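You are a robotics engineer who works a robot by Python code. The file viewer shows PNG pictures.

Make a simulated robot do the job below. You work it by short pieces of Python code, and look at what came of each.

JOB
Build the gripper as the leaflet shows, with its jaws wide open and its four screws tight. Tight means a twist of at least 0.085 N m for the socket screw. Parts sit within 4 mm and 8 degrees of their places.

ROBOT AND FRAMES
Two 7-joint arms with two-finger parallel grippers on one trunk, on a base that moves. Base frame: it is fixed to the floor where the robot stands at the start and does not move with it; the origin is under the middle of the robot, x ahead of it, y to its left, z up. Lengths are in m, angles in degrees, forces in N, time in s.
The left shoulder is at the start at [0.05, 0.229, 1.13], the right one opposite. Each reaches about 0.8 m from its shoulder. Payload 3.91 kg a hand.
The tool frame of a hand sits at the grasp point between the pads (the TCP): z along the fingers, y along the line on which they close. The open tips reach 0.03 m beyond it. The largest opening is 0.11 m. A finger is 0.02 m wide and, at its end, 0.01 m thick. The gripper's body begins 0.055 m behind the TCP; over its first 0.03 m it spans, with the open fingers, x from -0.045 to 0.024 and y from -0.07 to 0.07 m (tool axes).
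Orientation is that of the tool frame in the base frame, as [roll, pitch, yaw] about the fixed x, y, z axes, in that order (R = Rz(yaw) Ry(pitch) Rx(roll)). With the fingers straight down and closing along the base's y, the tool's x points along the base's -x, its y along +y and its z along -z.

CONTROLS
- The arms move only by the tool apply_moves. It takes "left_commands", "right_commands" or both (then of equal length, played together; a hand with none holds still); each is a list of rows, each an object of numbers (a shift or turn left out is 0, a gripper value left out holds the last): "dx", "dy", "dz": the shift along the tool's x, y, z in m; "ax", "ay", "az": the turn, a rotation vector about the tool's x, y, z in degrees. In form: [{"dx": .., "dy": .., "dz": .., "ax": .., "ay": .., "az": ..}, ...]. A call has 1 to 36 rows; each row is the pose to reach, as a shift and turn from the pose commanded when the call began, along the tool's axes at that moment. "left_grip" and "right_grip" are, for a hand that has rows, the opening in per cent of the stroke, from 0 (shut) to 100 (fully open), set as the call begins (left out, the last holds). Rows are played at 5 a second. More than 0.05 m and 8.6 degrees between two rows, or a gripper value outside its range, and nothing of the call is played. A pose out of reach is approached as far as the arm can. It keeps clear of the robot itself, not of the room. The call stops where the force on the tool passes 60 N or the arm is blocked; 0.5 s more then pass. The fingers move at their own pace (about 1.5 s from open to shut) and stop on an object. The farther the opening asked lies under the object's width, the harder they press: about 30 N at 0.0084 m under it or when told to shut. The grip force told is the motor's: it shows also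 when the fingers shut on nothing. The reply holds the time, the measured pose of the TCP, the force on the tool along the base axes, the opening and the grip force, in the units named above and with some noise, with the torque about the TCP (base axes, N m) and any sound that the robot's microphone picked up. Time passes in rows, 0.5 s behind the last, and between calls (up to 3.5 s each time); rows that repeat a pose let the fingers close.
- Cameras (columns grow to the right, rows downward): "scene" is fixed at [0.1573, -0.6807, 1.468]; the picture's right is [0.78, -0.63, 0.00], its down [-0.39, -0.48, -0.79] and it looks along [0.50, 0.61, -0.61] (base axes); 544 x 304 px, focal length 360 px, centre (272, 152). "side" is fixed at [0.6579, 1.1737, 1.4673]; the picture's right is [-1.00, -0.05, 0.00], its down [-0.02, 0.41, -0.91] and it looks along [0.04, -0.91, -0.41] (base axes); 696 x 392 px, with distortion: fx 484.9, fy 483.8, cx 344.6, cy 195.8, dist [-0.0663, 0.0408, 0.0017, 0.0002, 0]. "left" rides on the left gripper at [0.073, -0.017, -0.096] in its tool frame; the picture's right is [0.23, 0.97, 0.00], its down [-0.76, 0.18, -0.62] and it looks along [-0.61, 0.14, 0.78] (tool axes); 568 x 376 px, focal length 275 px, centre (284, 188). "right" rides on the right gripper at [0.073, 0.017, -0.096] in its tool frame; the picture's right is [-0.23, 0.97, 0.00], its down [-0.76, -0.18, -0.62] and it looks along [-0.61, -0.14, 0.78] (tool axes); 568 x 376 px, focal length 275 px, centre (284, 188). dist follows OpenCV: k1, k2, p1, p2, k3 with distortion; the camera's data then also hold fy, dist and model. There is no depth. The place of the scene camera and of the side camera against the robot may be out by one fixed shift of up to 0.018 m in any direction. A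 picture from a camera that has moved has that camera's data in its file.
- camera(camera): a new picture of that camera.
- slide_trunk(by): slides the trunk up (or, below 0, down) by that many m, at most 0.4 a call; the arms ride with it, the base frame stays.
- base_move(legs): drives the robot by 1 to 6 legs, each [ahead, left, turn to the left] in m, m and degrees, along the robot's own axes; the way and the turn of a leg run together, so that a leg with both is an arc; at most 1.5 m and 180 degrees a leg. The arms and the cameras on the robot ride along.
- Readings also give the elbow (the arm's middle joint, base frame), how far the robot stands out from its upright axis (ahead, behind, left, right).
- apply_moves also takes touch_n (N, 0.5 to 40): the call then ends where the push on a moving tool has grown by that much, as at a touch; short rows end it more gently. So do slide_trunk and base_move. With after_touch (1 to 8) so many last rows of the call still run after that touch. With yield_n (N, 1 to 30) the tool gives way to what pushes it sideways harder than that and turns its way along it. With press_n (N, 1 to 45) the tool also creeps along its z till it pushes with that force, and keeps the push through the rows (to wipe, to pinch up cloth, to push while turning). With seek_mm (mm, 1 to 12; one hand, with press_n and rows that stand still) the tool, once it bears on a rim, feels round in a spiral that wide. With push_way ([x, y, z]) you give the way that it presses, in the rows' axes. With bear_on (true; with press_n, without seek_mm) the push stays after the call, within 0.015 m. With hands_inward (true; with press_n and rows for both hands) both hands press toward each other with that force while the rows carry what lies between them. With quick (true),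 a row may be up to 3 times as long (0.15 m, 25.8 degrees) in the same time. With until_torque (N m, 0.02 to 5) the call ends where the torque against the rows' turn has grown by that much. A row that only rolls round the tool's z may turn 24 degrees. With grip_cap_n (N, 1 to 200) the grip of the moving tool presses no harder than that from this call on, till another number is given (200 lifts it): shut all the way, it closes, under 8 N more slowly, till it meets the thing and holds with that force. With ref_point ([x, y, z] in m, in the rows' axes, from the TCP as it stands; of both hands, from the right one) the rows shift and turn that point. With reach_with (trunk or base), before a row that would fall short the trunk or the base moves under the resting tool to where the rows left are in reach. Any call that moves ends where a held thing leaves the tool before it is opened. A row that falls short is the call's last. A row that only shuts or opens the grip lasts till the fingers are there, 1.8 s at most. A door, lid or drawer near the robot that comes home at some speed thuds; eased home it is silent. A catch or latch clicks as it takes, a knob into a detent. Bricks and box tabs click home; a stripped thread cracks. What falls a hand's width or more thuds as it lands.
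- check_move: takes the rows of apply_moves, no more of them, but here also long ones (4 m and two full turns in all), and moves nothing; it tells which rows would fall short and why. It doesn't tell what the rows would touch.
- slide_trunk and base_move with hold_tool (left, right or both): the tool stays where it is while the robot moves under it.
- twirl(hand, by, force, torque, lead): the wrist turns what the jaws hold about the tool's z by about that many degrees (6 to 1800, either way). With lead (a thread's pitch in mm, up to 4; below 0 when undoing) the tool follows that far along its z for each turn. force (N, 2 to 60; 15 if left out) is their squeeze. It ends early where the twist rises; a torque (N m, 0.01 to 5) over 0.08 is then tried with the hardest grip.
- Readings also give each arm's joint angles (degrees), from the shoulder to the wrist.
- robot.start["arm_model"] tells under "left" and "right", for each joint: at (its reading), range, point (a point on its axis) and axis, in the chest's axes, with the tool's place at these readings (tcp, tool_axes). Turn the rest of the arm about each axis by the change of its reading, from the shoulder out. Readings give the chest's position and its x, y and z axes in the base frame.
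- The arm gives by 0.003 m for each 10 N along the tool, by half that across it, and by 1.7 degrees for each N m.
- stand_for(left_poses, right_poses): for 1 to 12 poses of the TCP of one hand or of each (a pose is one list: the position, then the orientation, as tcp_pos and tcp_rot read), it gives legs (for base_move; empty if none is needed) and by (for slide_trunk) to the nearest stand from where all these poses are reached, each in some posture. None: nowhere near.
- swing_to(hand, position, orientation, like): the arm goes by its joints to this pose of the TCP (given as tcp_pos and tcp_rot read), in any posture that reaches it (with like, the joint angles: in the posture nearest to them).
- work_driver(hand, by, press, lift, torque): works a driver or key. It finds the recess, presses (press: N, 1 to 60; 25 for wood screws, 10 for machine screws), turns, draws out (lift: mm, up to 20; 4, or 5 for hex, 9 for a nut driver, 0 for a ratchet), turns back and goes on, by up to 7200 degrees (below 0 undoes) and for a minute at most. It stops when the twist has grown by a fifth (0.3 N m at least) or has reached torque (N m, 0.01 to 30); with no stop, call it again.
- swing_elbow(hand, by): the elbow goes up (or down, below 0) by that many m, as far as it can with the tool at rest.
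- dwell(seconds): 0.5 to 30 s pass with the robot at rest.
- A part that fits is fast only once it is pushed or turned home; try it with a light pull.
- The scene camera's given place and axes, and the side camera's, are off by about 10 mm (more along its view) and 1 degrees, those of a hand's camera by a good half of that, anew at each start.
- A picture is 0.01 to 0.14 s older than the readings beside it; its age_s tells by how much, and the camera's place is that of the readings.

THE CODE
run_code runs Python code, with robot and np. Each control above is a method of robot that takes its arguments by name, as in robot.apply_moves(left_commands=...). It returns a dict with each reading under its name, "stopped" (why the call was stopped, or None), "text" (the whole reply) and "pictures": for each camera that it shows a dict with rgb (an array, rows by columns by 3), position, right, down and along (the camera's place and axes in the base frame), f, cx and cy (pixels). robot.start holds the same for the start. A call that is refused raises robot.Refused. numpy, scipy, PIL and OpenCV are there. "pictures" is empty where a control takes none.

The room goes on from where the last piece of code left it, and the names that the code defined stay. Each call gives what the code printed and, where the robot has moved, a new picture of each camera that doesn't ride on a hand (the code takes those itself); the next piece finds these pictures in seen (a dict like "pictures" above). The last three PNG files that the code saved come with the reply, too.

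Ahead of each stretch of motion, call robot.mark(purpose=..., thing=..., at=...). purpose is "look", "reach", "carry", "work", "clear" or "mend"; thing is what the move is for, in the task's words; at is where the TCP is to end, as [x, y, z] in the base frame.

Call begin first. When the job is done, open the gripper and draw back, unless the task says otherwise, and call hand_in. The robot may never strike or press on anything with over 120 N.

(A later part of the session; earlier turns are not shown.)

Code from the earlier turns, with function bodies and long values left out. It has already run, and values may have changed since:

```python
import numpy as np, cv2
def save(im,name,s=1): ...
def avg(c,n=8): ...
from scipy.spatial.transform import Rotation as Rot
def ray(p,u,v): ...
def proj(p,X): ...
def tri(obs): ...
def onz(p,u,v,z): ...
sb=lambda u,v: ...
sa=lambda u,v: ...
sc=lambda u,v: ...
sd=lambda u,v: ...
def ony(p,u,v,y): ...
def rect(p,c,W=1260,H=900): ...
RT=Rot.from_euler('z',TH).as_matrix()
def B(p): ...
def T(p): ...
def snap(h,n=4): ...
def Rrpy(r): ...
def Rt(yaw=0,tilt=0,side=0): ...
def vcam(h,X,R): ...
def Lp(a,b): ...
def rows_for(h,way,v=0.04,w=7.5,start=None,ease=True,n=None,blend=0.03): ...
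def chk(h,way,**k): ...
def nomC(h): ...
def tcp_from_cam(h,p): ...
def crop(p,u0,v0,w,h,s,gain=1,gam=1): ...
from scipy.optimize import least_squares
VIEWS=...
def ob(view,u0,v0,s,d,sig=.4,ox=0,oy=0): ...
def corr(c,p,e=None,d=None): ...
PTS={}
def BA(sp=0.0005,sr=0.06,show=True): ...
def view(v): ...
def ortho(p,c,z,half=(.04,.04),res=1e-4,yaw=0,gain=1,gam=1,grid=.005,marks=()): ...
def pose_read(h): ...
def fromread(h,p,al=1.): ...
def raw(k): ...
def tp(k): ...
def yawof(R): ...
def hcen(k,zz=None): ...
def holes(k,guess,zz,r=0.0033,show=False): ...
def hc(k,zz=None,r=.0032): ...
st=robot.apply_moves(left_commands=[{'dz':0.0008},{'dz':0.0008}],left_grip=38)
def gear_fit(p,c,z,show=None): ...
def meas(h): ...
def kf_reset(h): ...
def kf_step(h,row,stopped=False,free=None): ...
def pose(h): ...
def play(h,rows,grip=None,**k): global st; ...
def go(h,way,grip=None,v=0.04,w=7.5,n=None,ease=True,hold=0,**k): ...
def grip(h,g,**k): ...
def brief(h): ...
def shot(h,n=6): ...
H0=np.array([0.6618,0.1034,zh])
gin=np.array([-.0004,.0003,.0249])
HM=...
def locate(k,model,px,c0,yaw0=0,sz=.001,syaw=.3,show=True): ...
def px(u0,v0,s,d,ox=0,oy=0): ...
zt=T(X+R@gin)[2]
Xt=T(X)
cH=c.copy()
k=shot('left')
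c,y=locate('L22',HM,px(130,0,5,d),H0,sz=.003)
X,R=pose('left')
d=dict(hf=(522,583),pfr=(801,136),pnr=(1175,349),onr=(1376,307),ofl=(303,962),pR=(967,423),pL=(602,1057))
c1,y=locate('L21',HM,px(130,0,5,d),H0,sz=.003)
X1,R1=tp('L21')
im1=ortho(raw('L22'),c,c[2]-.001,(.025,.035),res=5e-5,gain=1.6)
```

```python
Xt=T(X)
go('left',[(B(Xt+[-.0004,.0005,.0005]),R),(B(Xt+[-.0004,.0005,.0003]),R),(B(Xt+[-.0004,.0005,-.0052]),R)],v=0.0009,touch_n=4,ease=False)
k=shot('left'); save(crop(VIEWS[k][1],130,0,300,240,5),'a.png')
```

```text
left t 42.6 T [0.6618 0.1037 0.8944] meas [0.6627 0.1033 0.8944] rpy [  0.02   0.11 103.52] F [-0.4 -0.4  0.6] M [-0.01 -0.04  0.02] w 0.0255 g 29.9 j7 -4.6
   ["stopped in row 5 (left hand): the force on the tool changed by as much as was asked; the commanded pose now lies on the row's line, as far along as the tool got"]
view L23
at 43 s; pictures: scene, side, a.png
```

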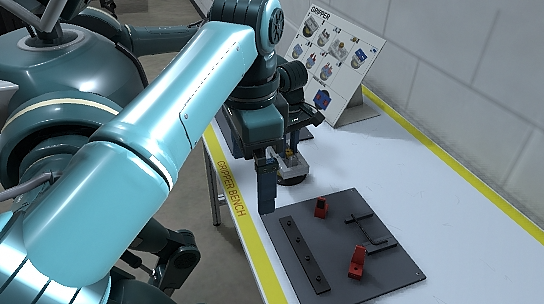

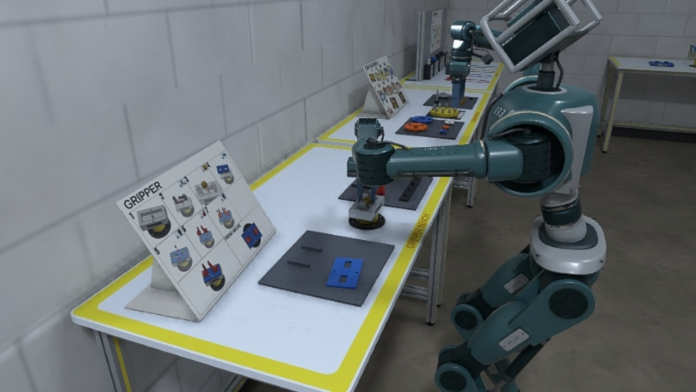

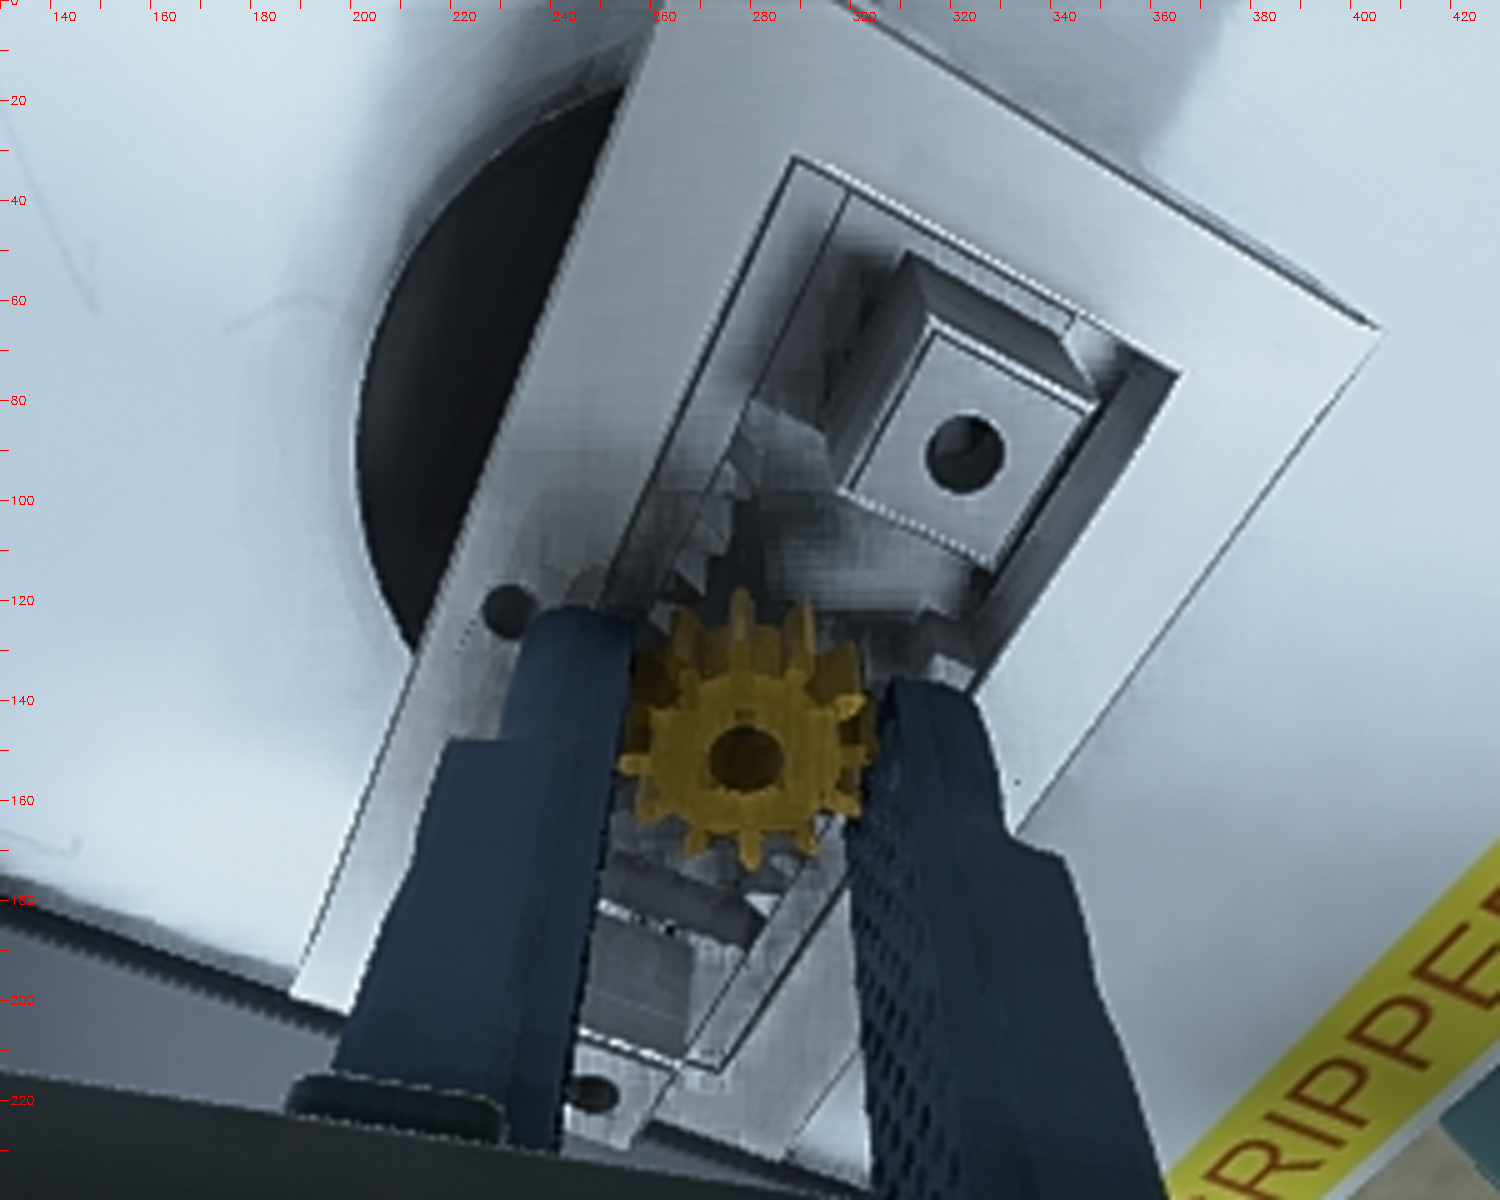

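```python
def track(k0,k1,pts,w=9):
    "follow picture points from view k0 to k1 (small motion)"
    a=cv2.cvtColor(VIEWS[k0][1]['rgb'],cv2.COLOR_RGB2GRAY); b=cv2.cvtColor(VIEWS[k1][1]['rgb'],cv2.COLOR_RGB2GRAY)
    p0=np.float32(list(pts.values()))-.5
    p1,s,e=cv2.calcOpticalFlowPyrLK(a,b,p0.reshape(-1,1,2),None,winSize=(2*w+1,2*w+1),maxLevel=2)
    return {n:tuple(q+.5) for n,q in zip(pts,p1[:,0])}
ref22=px(130,0,5,dict(pfr=(794,156),pnr=(1181,374),onr=(1386,330),pR=(965,454),hf=(511,613),ofl=(290,995)))
def pin_rel(k):
    c,y=locate(k,HM,track('L22',k,ref22,5),H0,sz=.003); X,R=tp(k); r=T(X+R@gin)-c; print('pinion rel',r,'yaw',yawof(R)-y); return r
pin_rel('L22'); pin_rel('L23')
X,R=pose('left'); Xt=T(X)
go('left',[(B(Xt+[0,0,.001]),R),(B(Xt+[-.0004,.0006,.0015]),R)],n=2,ease=False)
k=shot('left'); r=pin_rel(k)
```

```text
locate [0.6612 0.1043 0.8591 0.0833] res px {'pfr': [0.3, -0.4], 'pnr': [-0.2, -0.1], 'onr': [-0.3, 0.2], 'pR': [0.2, 0.1], 'hf': [0.1, 0.1], 'ofl': [-0.0, 0.3]}
pinion rel [ 0.0004 -0.0006  0.0104] yaw 103.44201431586963
locate [0.6611 0.1046 0.859  0.0495] res px {'pfr': [0.2, -0.4], 'pnr': [-0.2, -0.1], 'onr': [-0.2, 0.3], 'pR': [-0.0, -0.0], 'hf': [0.1, 0.1], 'ofl': [0.1, 0.3]}
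pinion rel [ 0.0003 -0.0006  0.0105] yaw 103.46878321002494
left t 43.1 T [0.6613 0.1042 0.8953] meas [0.6608 0.1036 0.8946] rpy [  0.03   0.13 103.5 ] F [-1.  -0.4 -0.8] M [ 0.    0.02 -0.01] w 0.0255 g 30.0 j7 -4.4
view L24
locate [ 0.6617  0.1047  0.8593 -0.0046] res px {'pfr': [0.2, -0.5], 'pnr': [-0.2, 0.0], 'onr': [-0.1, 0.3], 'pR': [-0.0, -0.1], 'hf': [0.0, 0.1], 'ofl': [0.2, 0.3]}
pinion rel [-0.0008 -0.0003  0.0111] yaw 103.50698068023421
at 43 s; pictures: scene, side
```

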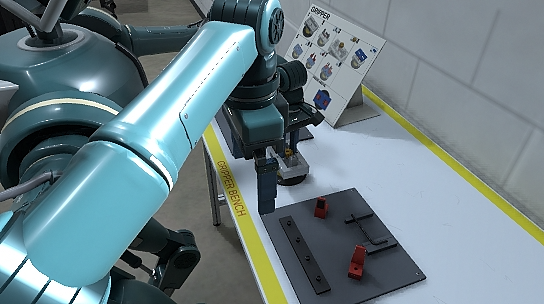

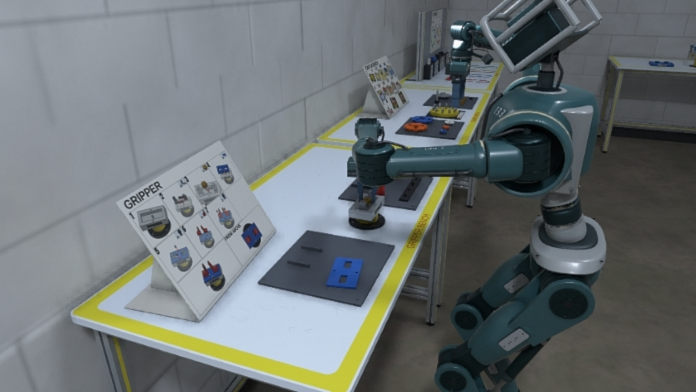

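```python
X,R=pose('left')
d0=R.T@B([.0005,.0002,0])
rows=[dict(dx=d0[0],dy=d0[1])]*3
for i in range(14):
    a=2*np.pi*i/7
    rows.append(dict(dx=d0[0]+.0005*np.cos(a*.5),dy=d0[1]+.0005*np.sin(a*.5),az=2.5*np.sin(a)))
rows+=[dict(dx=d0[0],dy=d0[1])]
rows=[{k:float(v) for k,v in r.items()} for r in rows]
robot.mark(purpose='work',thing='the pinion',at=list(X-[0,0,.006]))
play('left',rows,press_n=3)
k=shot('left'); save(crop(VIEWS[k][1],130,0,300,240,5),'a.png'); r=pin_rel(k)
```

```text
left t 47.1 T [0.6605 0.104  0.8917] meas [0.6605 0.104  0.8917] rpy [  0.08   0.07 103.94] F [-0.5 -0.3  3. ] M [ 0.02 -0.    0.09] w 0.0255 g 29.5 j7 -4.2
view L25
locate [0.6606 0.1039 0.8587 0.0762] res px {'pfr': [0.2, -0.5], 'pnr': [-0.5, -0.0], 'onr': [-0.3, 0.3], 'pR': [0.3, -0.2], 'hf': [0.2, 0.2], 'ofl': [-0.1, 0.4]}
pinion rel [-0.0004  0.0005  0.0081] yaw 103.86800686824488
at 47 s; pictures: scene, side, a.png
```

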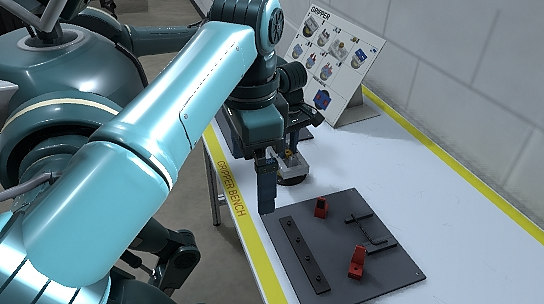

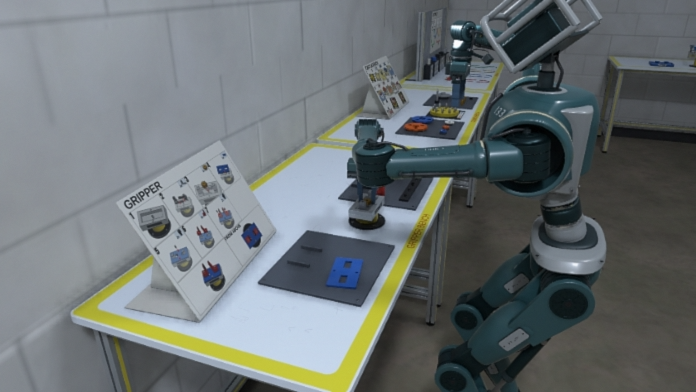

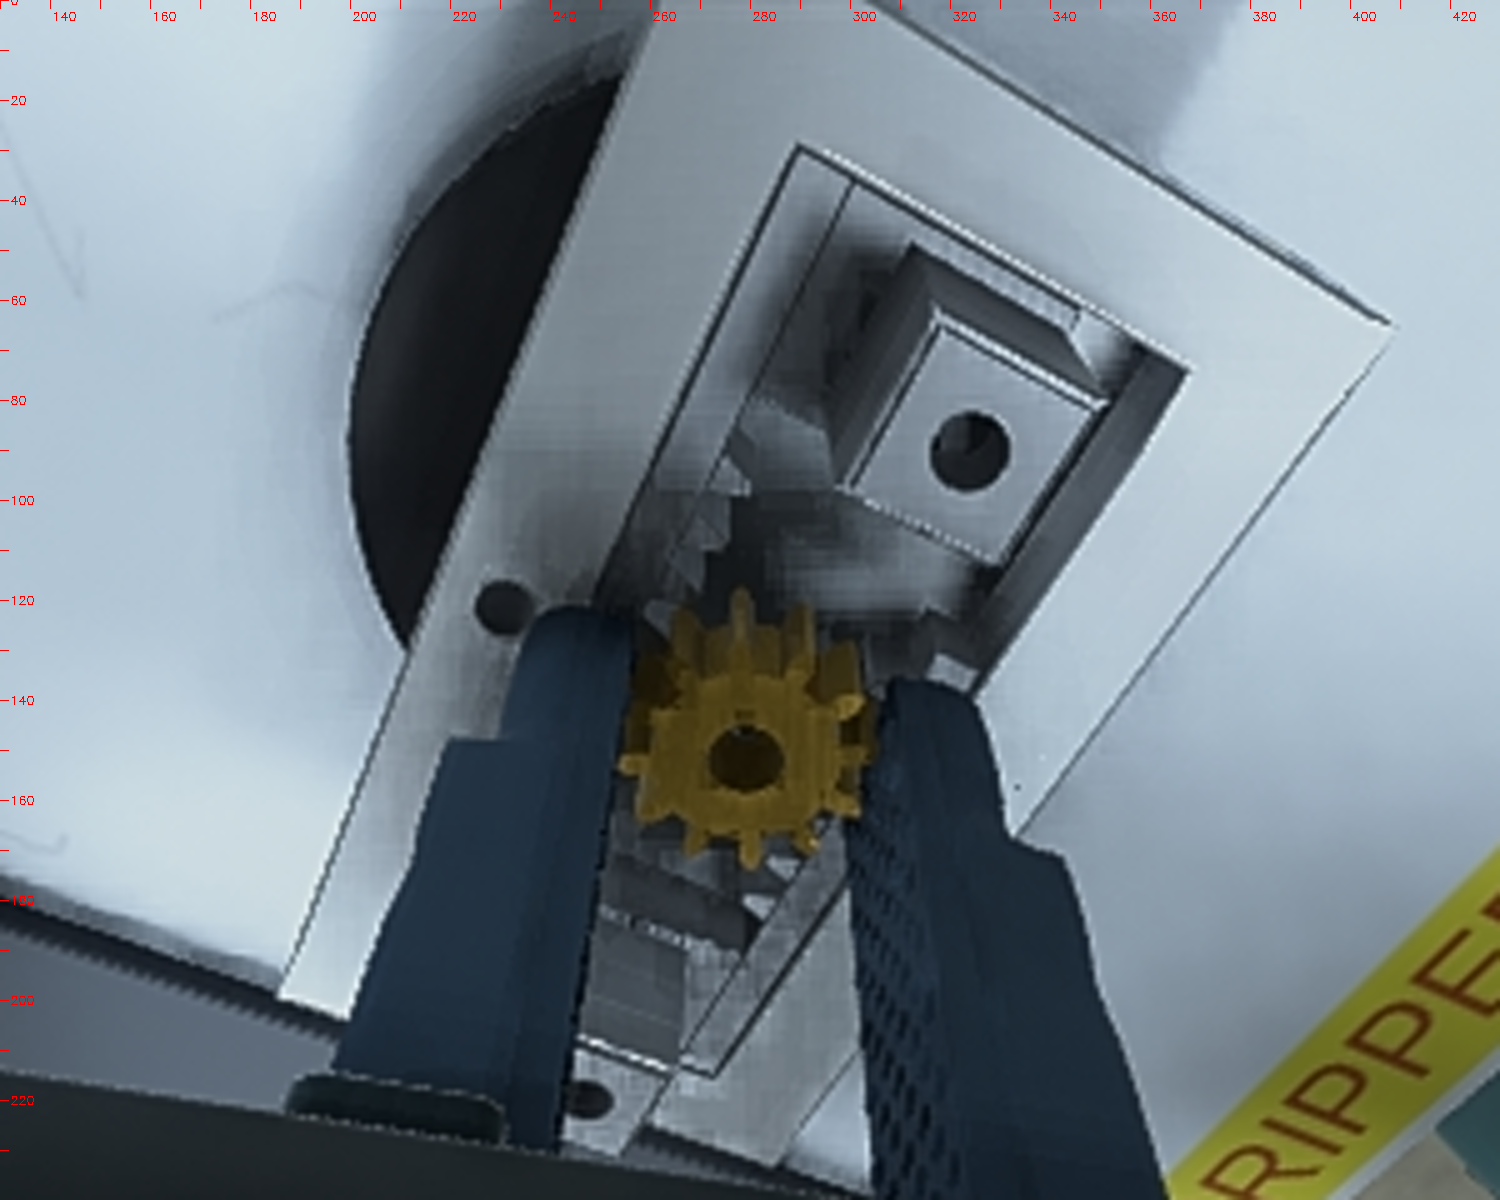

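```python
rows=[dict(az=a) for a in (-.5,-1.,-1.5,-2.,-1.5,-1.,-1.,-1.,-1.)]
play('left',rows,press_n=5)
k=shot('left'); save(crop(VIEWS[k][1],130,0,300,240,5),'a.png'); r=pin_rel(k)
```

```text
left t 49.2 T [0.6607 0.1047 0.8922] meas [0.6607 0.1047 0.8922] rpy [ -0.09   0.13 105.  ] F [ 0.8 -0.5  4.2] M [0.01 0.1  0.08] w 0.0255 g 29.8 j7 -3.2
view L26
locate [0.6608 0.1045 0.8593 0.1025] res px {'pfr': [0.4, -0.5], 'pnr': [-0.3, 0.2], 'onr': [-0.3, 0.4], 'pR': [0.0, -0.6], 'hf': [0.2, 0.3], 'ofl': [0.0, 0.5]}
pinion rel [-0.0004  0.0004  0.008 ] yaw 104.8949635759203
at 49 s; pictures: scene, side, a.png
```

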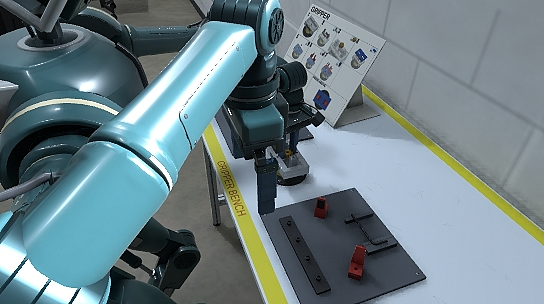

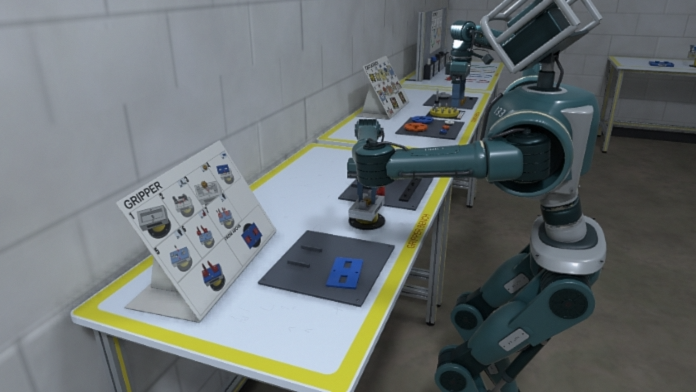

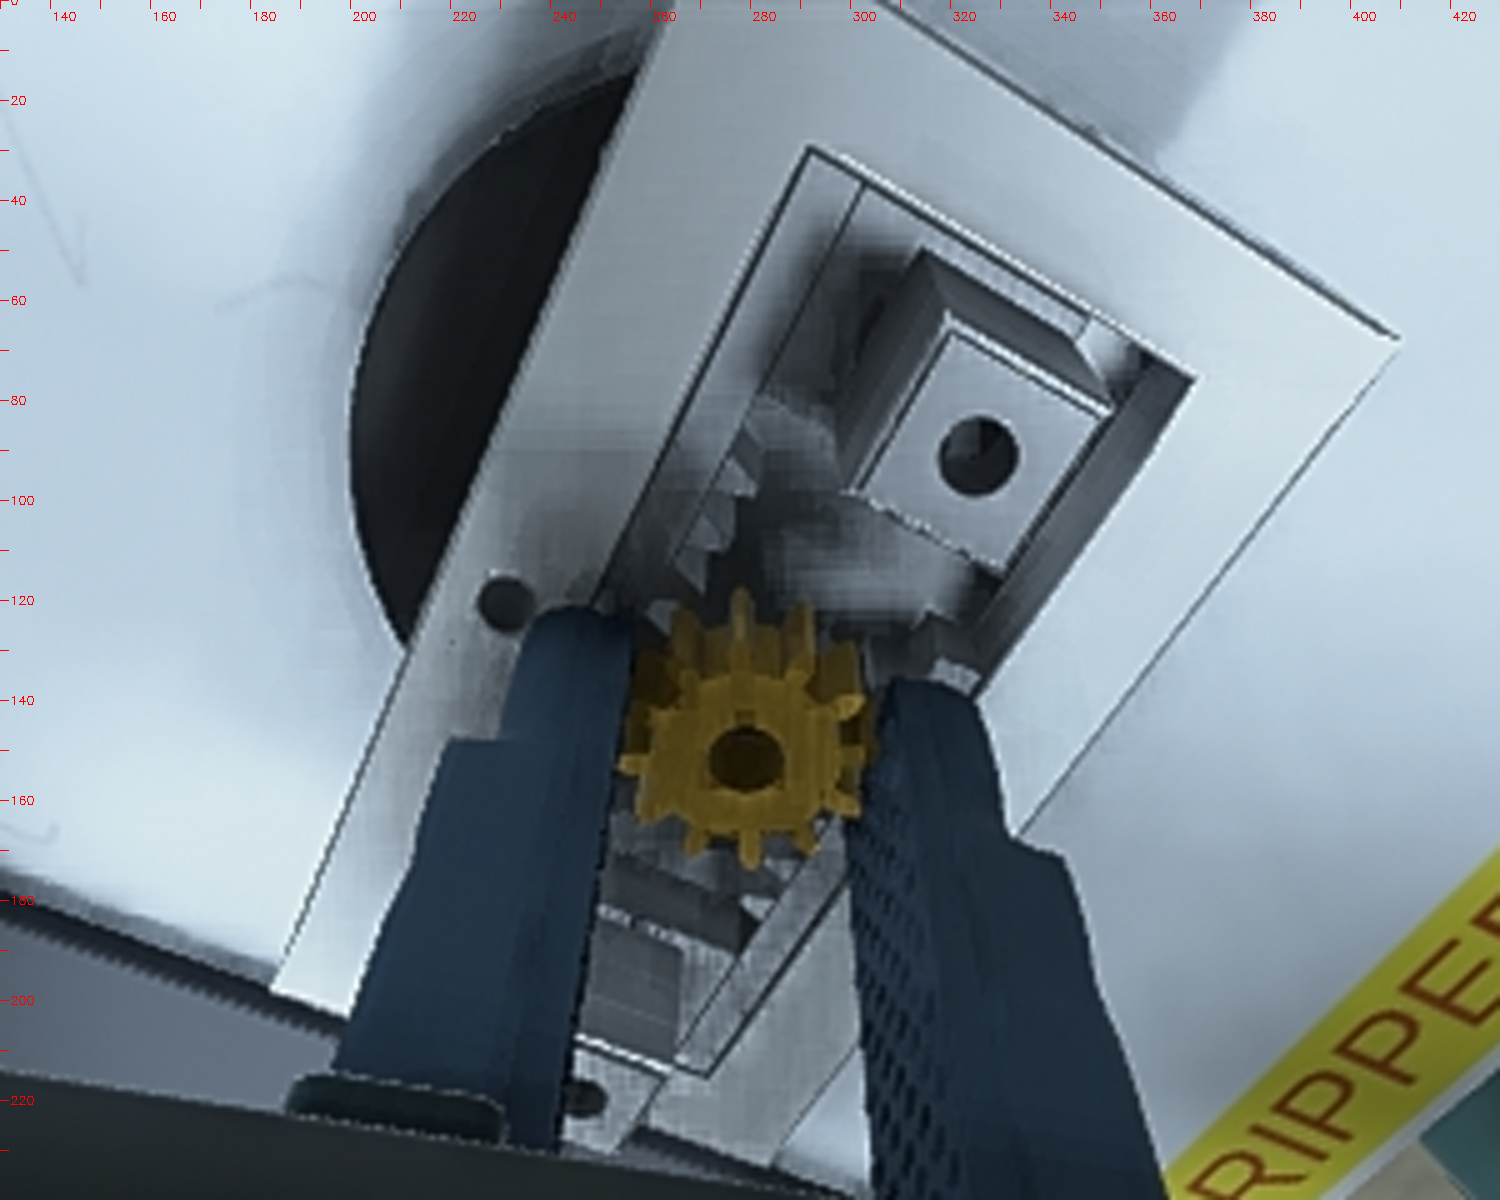

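```python
X,R=pose('left')
rows=[]
for f in (.4,.8,1.2,1.6,1.6,1.3,1.,1.):
    d0=R.T@B([.0005*f,-.0005*f,0]); rows.append(dict(dx=float(d0[0]),dy=float(d0[1])))
play('left',rows,press_n=3)
k=shot('left'); save(crop(VIEWS[k][1],130,0,300,240,5),'a.png'); r=pin_rel(k)
```

```text
left t 51.0 T [0.6611 0.1046 0.8922] meas [0.6611 0.1046 0.8922] rpy [ -0.02  -0.01 104.81] F [-2.   0.4  3.2] M [0.02 0.04 0.04] w 0.0255 g 30.1 j7 -3.4
view L27
locate [0.6608 0.1045 0.8592 0.0978] res px {'pfr': [0.3, -0.6], 'pnr': [-0.3, 0.0], 'onr': [-0.3, 0.3], 'pR': [0.0, -0.1], 'hf': [0.2, 0.3], 'ofl': [0.0, 0.3]}
pinion rel [-0.0001  0.0004  0.0081] yaw 104.71558796392904
at 51 s; pictures: scene, side, a.png
```

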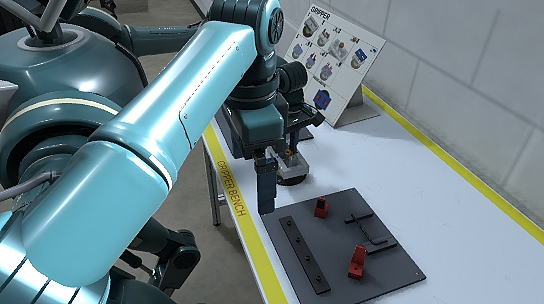

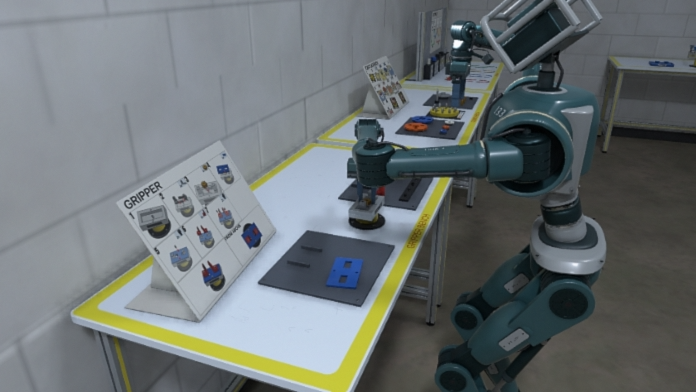

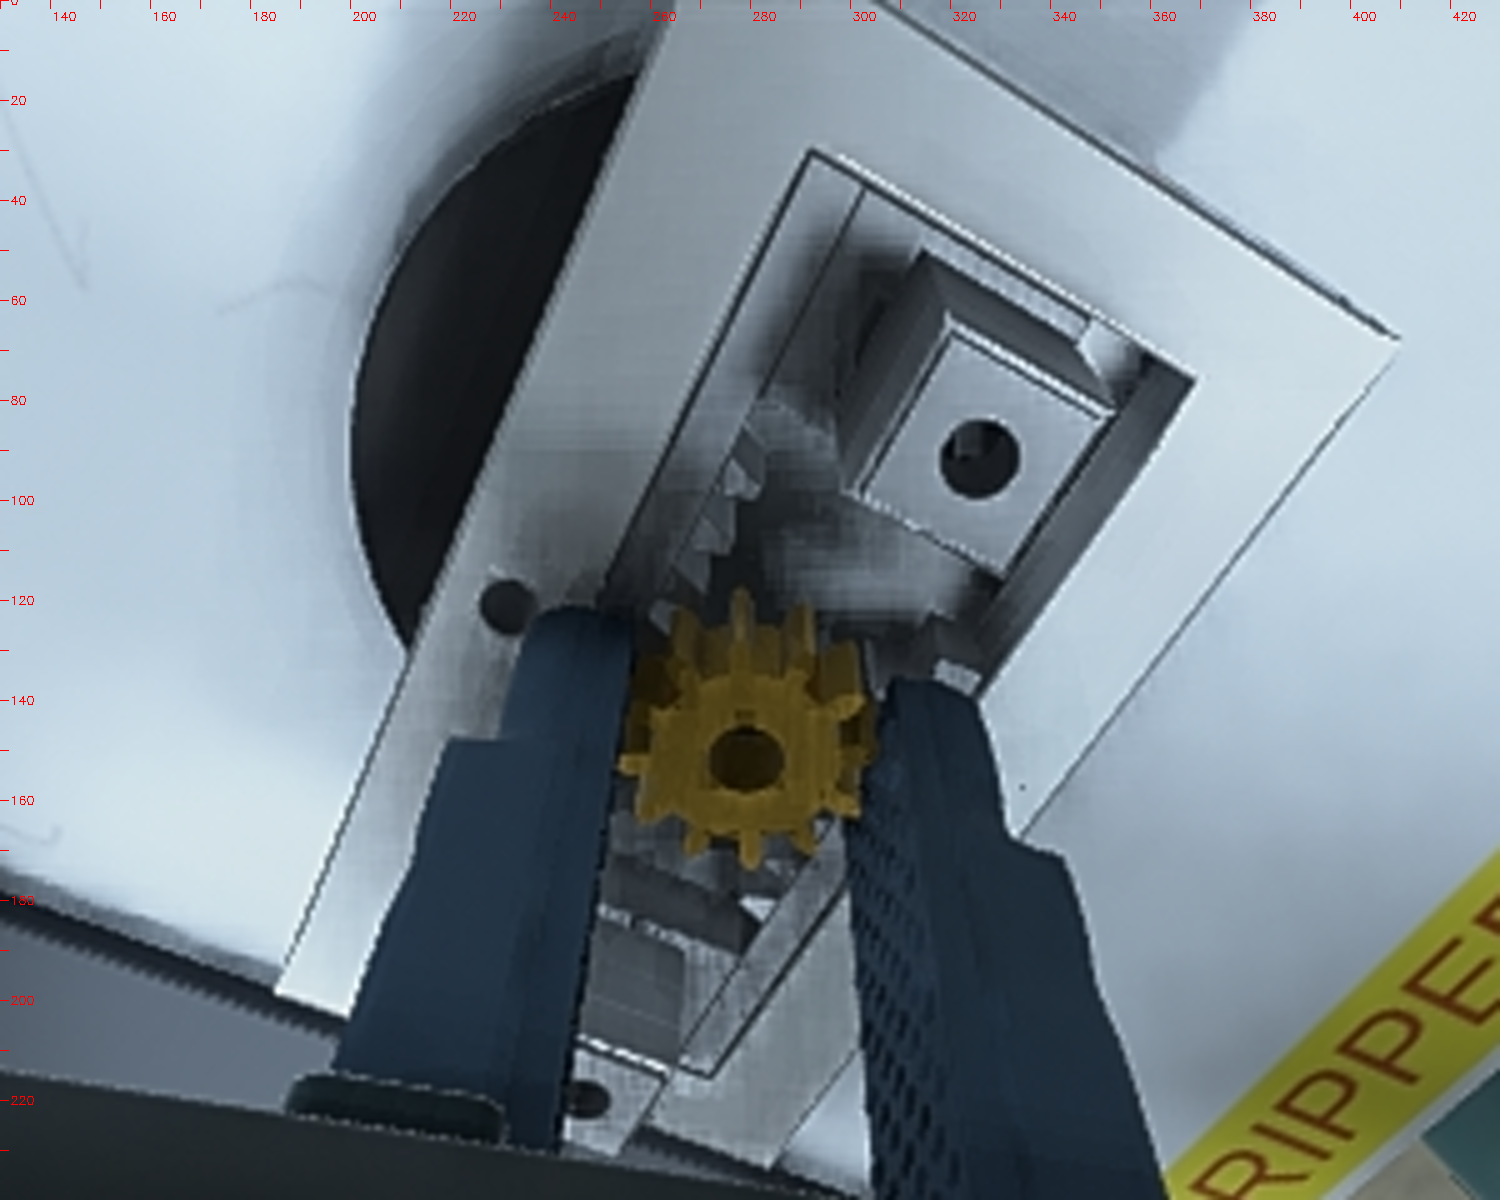

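```python
q=corr('left',vcam('left',np.zeros(3),np.eye(3)))
for z in (.03,.032,.034): print(z,proj(q,[[.0098,-.01275,z],[.0098,.01275,z]]).ravel())
im=crop(VIEWS['L27'][1],225,105,110,75,13,gain=1.8)
def mk(im,uv,u0,v0,s,col): cv2.drawMarker(im,(int((uv[0]-u0)*s),int((uv[1]-v0)*s)),col,cv2.MARKER_CROSS,12,1)
for a in np.radians(14.6+30*np.arange(12)):
    # tool frame: yaw angle a (ccw from above) measured from -x
    for z,col in ((.0249,(255,0,0)),(.0349,(0,255,0)),(.0369,(0,255,255))):
        mk(im,proj(q,[gin[0]-.014*np.cos(a),gin[1]+.014*np.sin(a),z])[0],225,105,13,col)
for s_ in(-1,1): mk(im,proj(q,[.0098,s_*.01275,.03])[0],225,105,13,(255,0,255))
save(im,'a.png')
D2=avg('side'); S2=avg('scene')
save(np.hstack([crop(D2,345,175,50,50,14),crop(S2,265,130,50,50,14)]),'b.png')
```

```text
0.03 [258.679  124.8265 307.3229 135.0512]
0.032 [258.9365 123.102  307.0436 133.2597]
0.034 [259.1882 121.4157 306.7704 131.5068]
at 51 s; pictures: a.png, b.png
```

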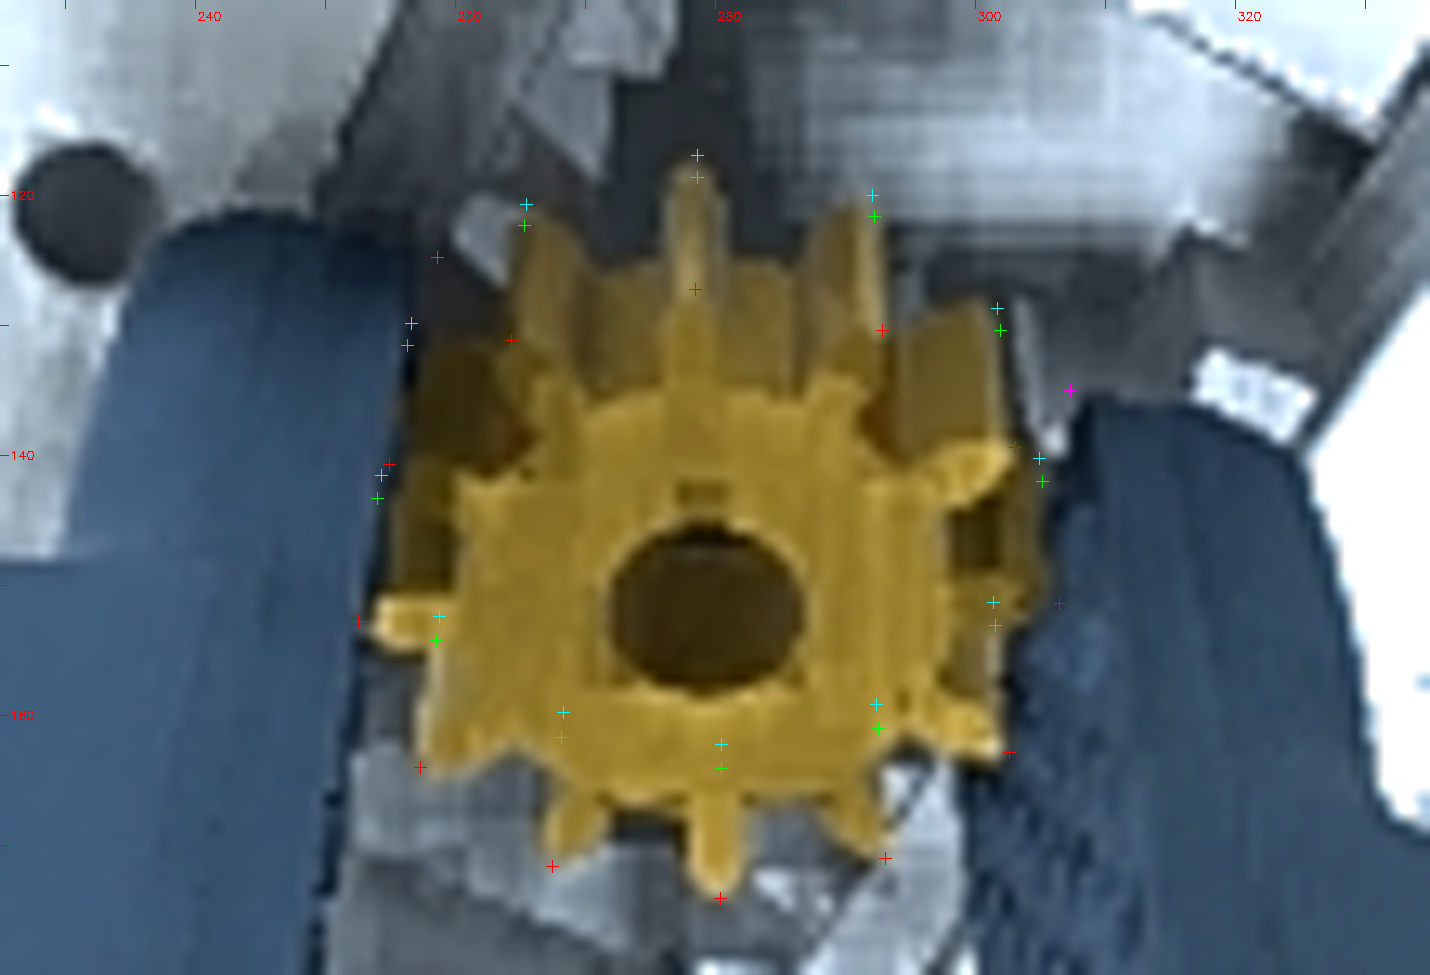

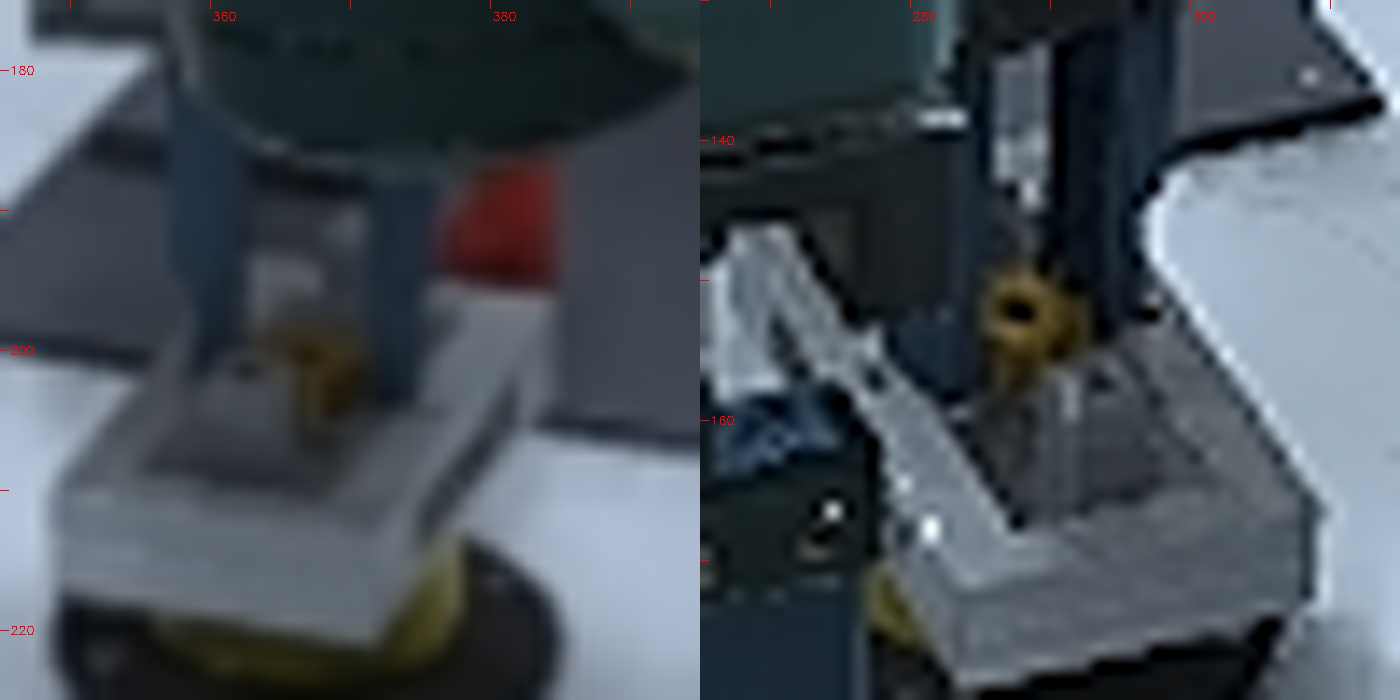

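```python
play('left',[{'dz':-.0005},{'dz':-.001},{'dz':-.001}],grip=31)
k=shot('left'); save(crop(VIEWS[k][1],180,40,200,160,7,gain=1.3),'a.png'); r=pin_rel(k)
```

```text
left t 52.0 T [0.6619 0.1036 0.8926] meas [0.6627 0.1027 0.8919] rpy [ -0.01  -0.   104.81] F [ 0.6  0.3 -0.4] M [-0.    0.01  0.01] w 0.0345 g 0.1 j7 -3.4
view L28
locate [ 0.6612  0.1041  0.8589 -0.231 ] res px {'pfr': [0.7, -0.9], 'pnr': [-0.8, 0.0], 'onr': [-1.1, 0.2], 'pR': [0.6, -0.3], 'hf': [0.6, -0.1], 'ofl': [-0.3, 1.6]}
pinion rel [ 0.0003 -0.0001  0.0087] yaw 105.04481496492959
at 52 s; pictures: scene, side, a.png
```

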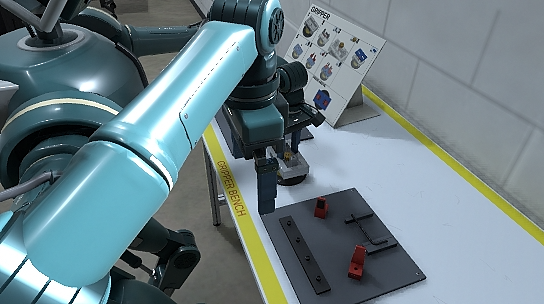

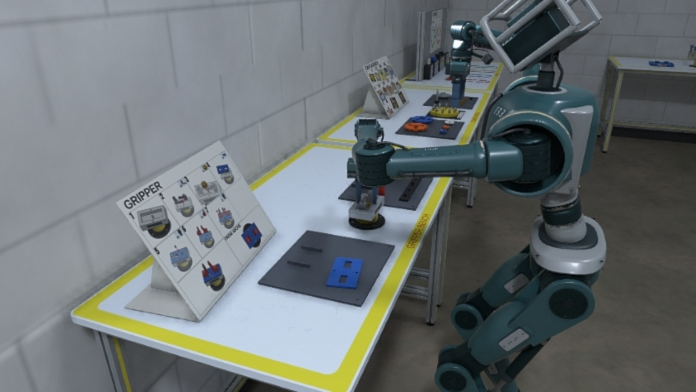

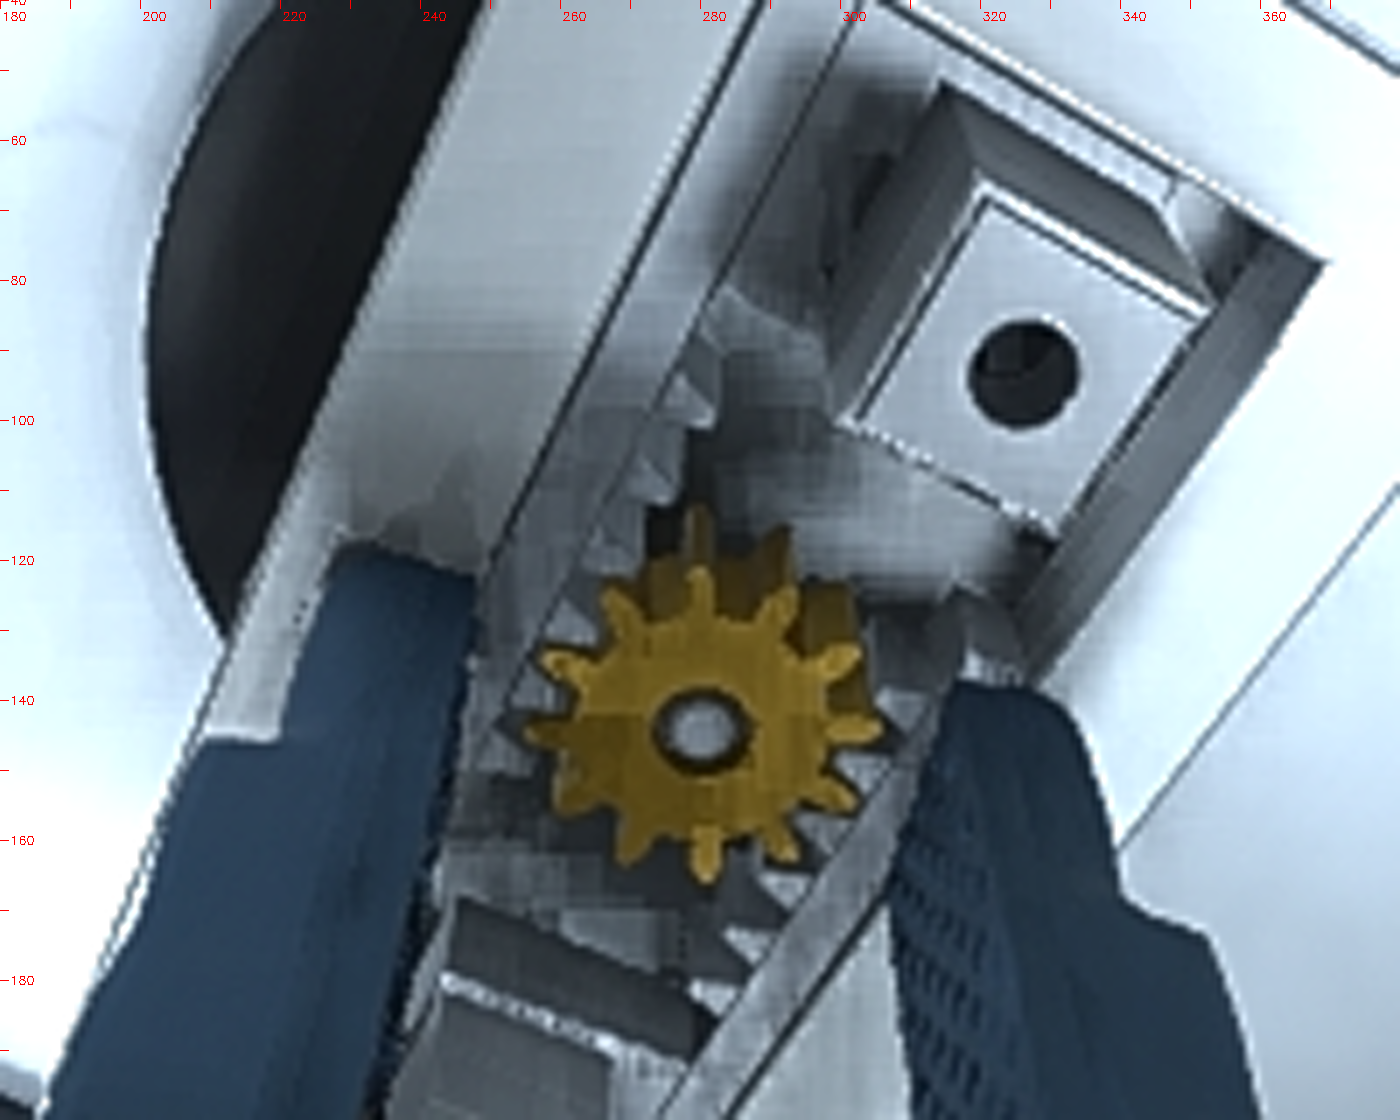

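```python
save(ortho(raw('L28'),np.array([0.6612,0.1041,0]),0.858,(.025,.06),gain=1.3),'b.png')
X,R=pose('left'); Xt=T(X)
cc=(T(PTS['chn'])+T(PTS['chf']))/2; print(cc)
robot.mark(purpose='reach',thing='the cover',at=list(B([cc[0],cc[1],0.838])))
go('left',[(B(Xt+[0,0,.04]),R),(B([0.645,0.22,0.94]),Rt(103)),(B([0.622,0.375,0.91]),Rt(101.3)),(B([cc[0],cc[1],0.875]),Rt(101.3))],grip=78,v=0.035)
k=shot('left'); save(crop(VIEWS[k][1],130,0,320,240,5),'a.png')
```

```text
[0.6185 0.3974 0.8103]
left t 54.9 T [0.6195 0.3985 0.8742] meas [0.6203 0.3992 0.8736] rpy [  0.05  -0.06 101.29] F [ 0.3  0.1 -0.7] M [-0.04 -0.    0.02] w 0.0853 g 0.1 j7 -34.1
view L29
at 55 s; pictures: scene, side, b.png, a.png
```

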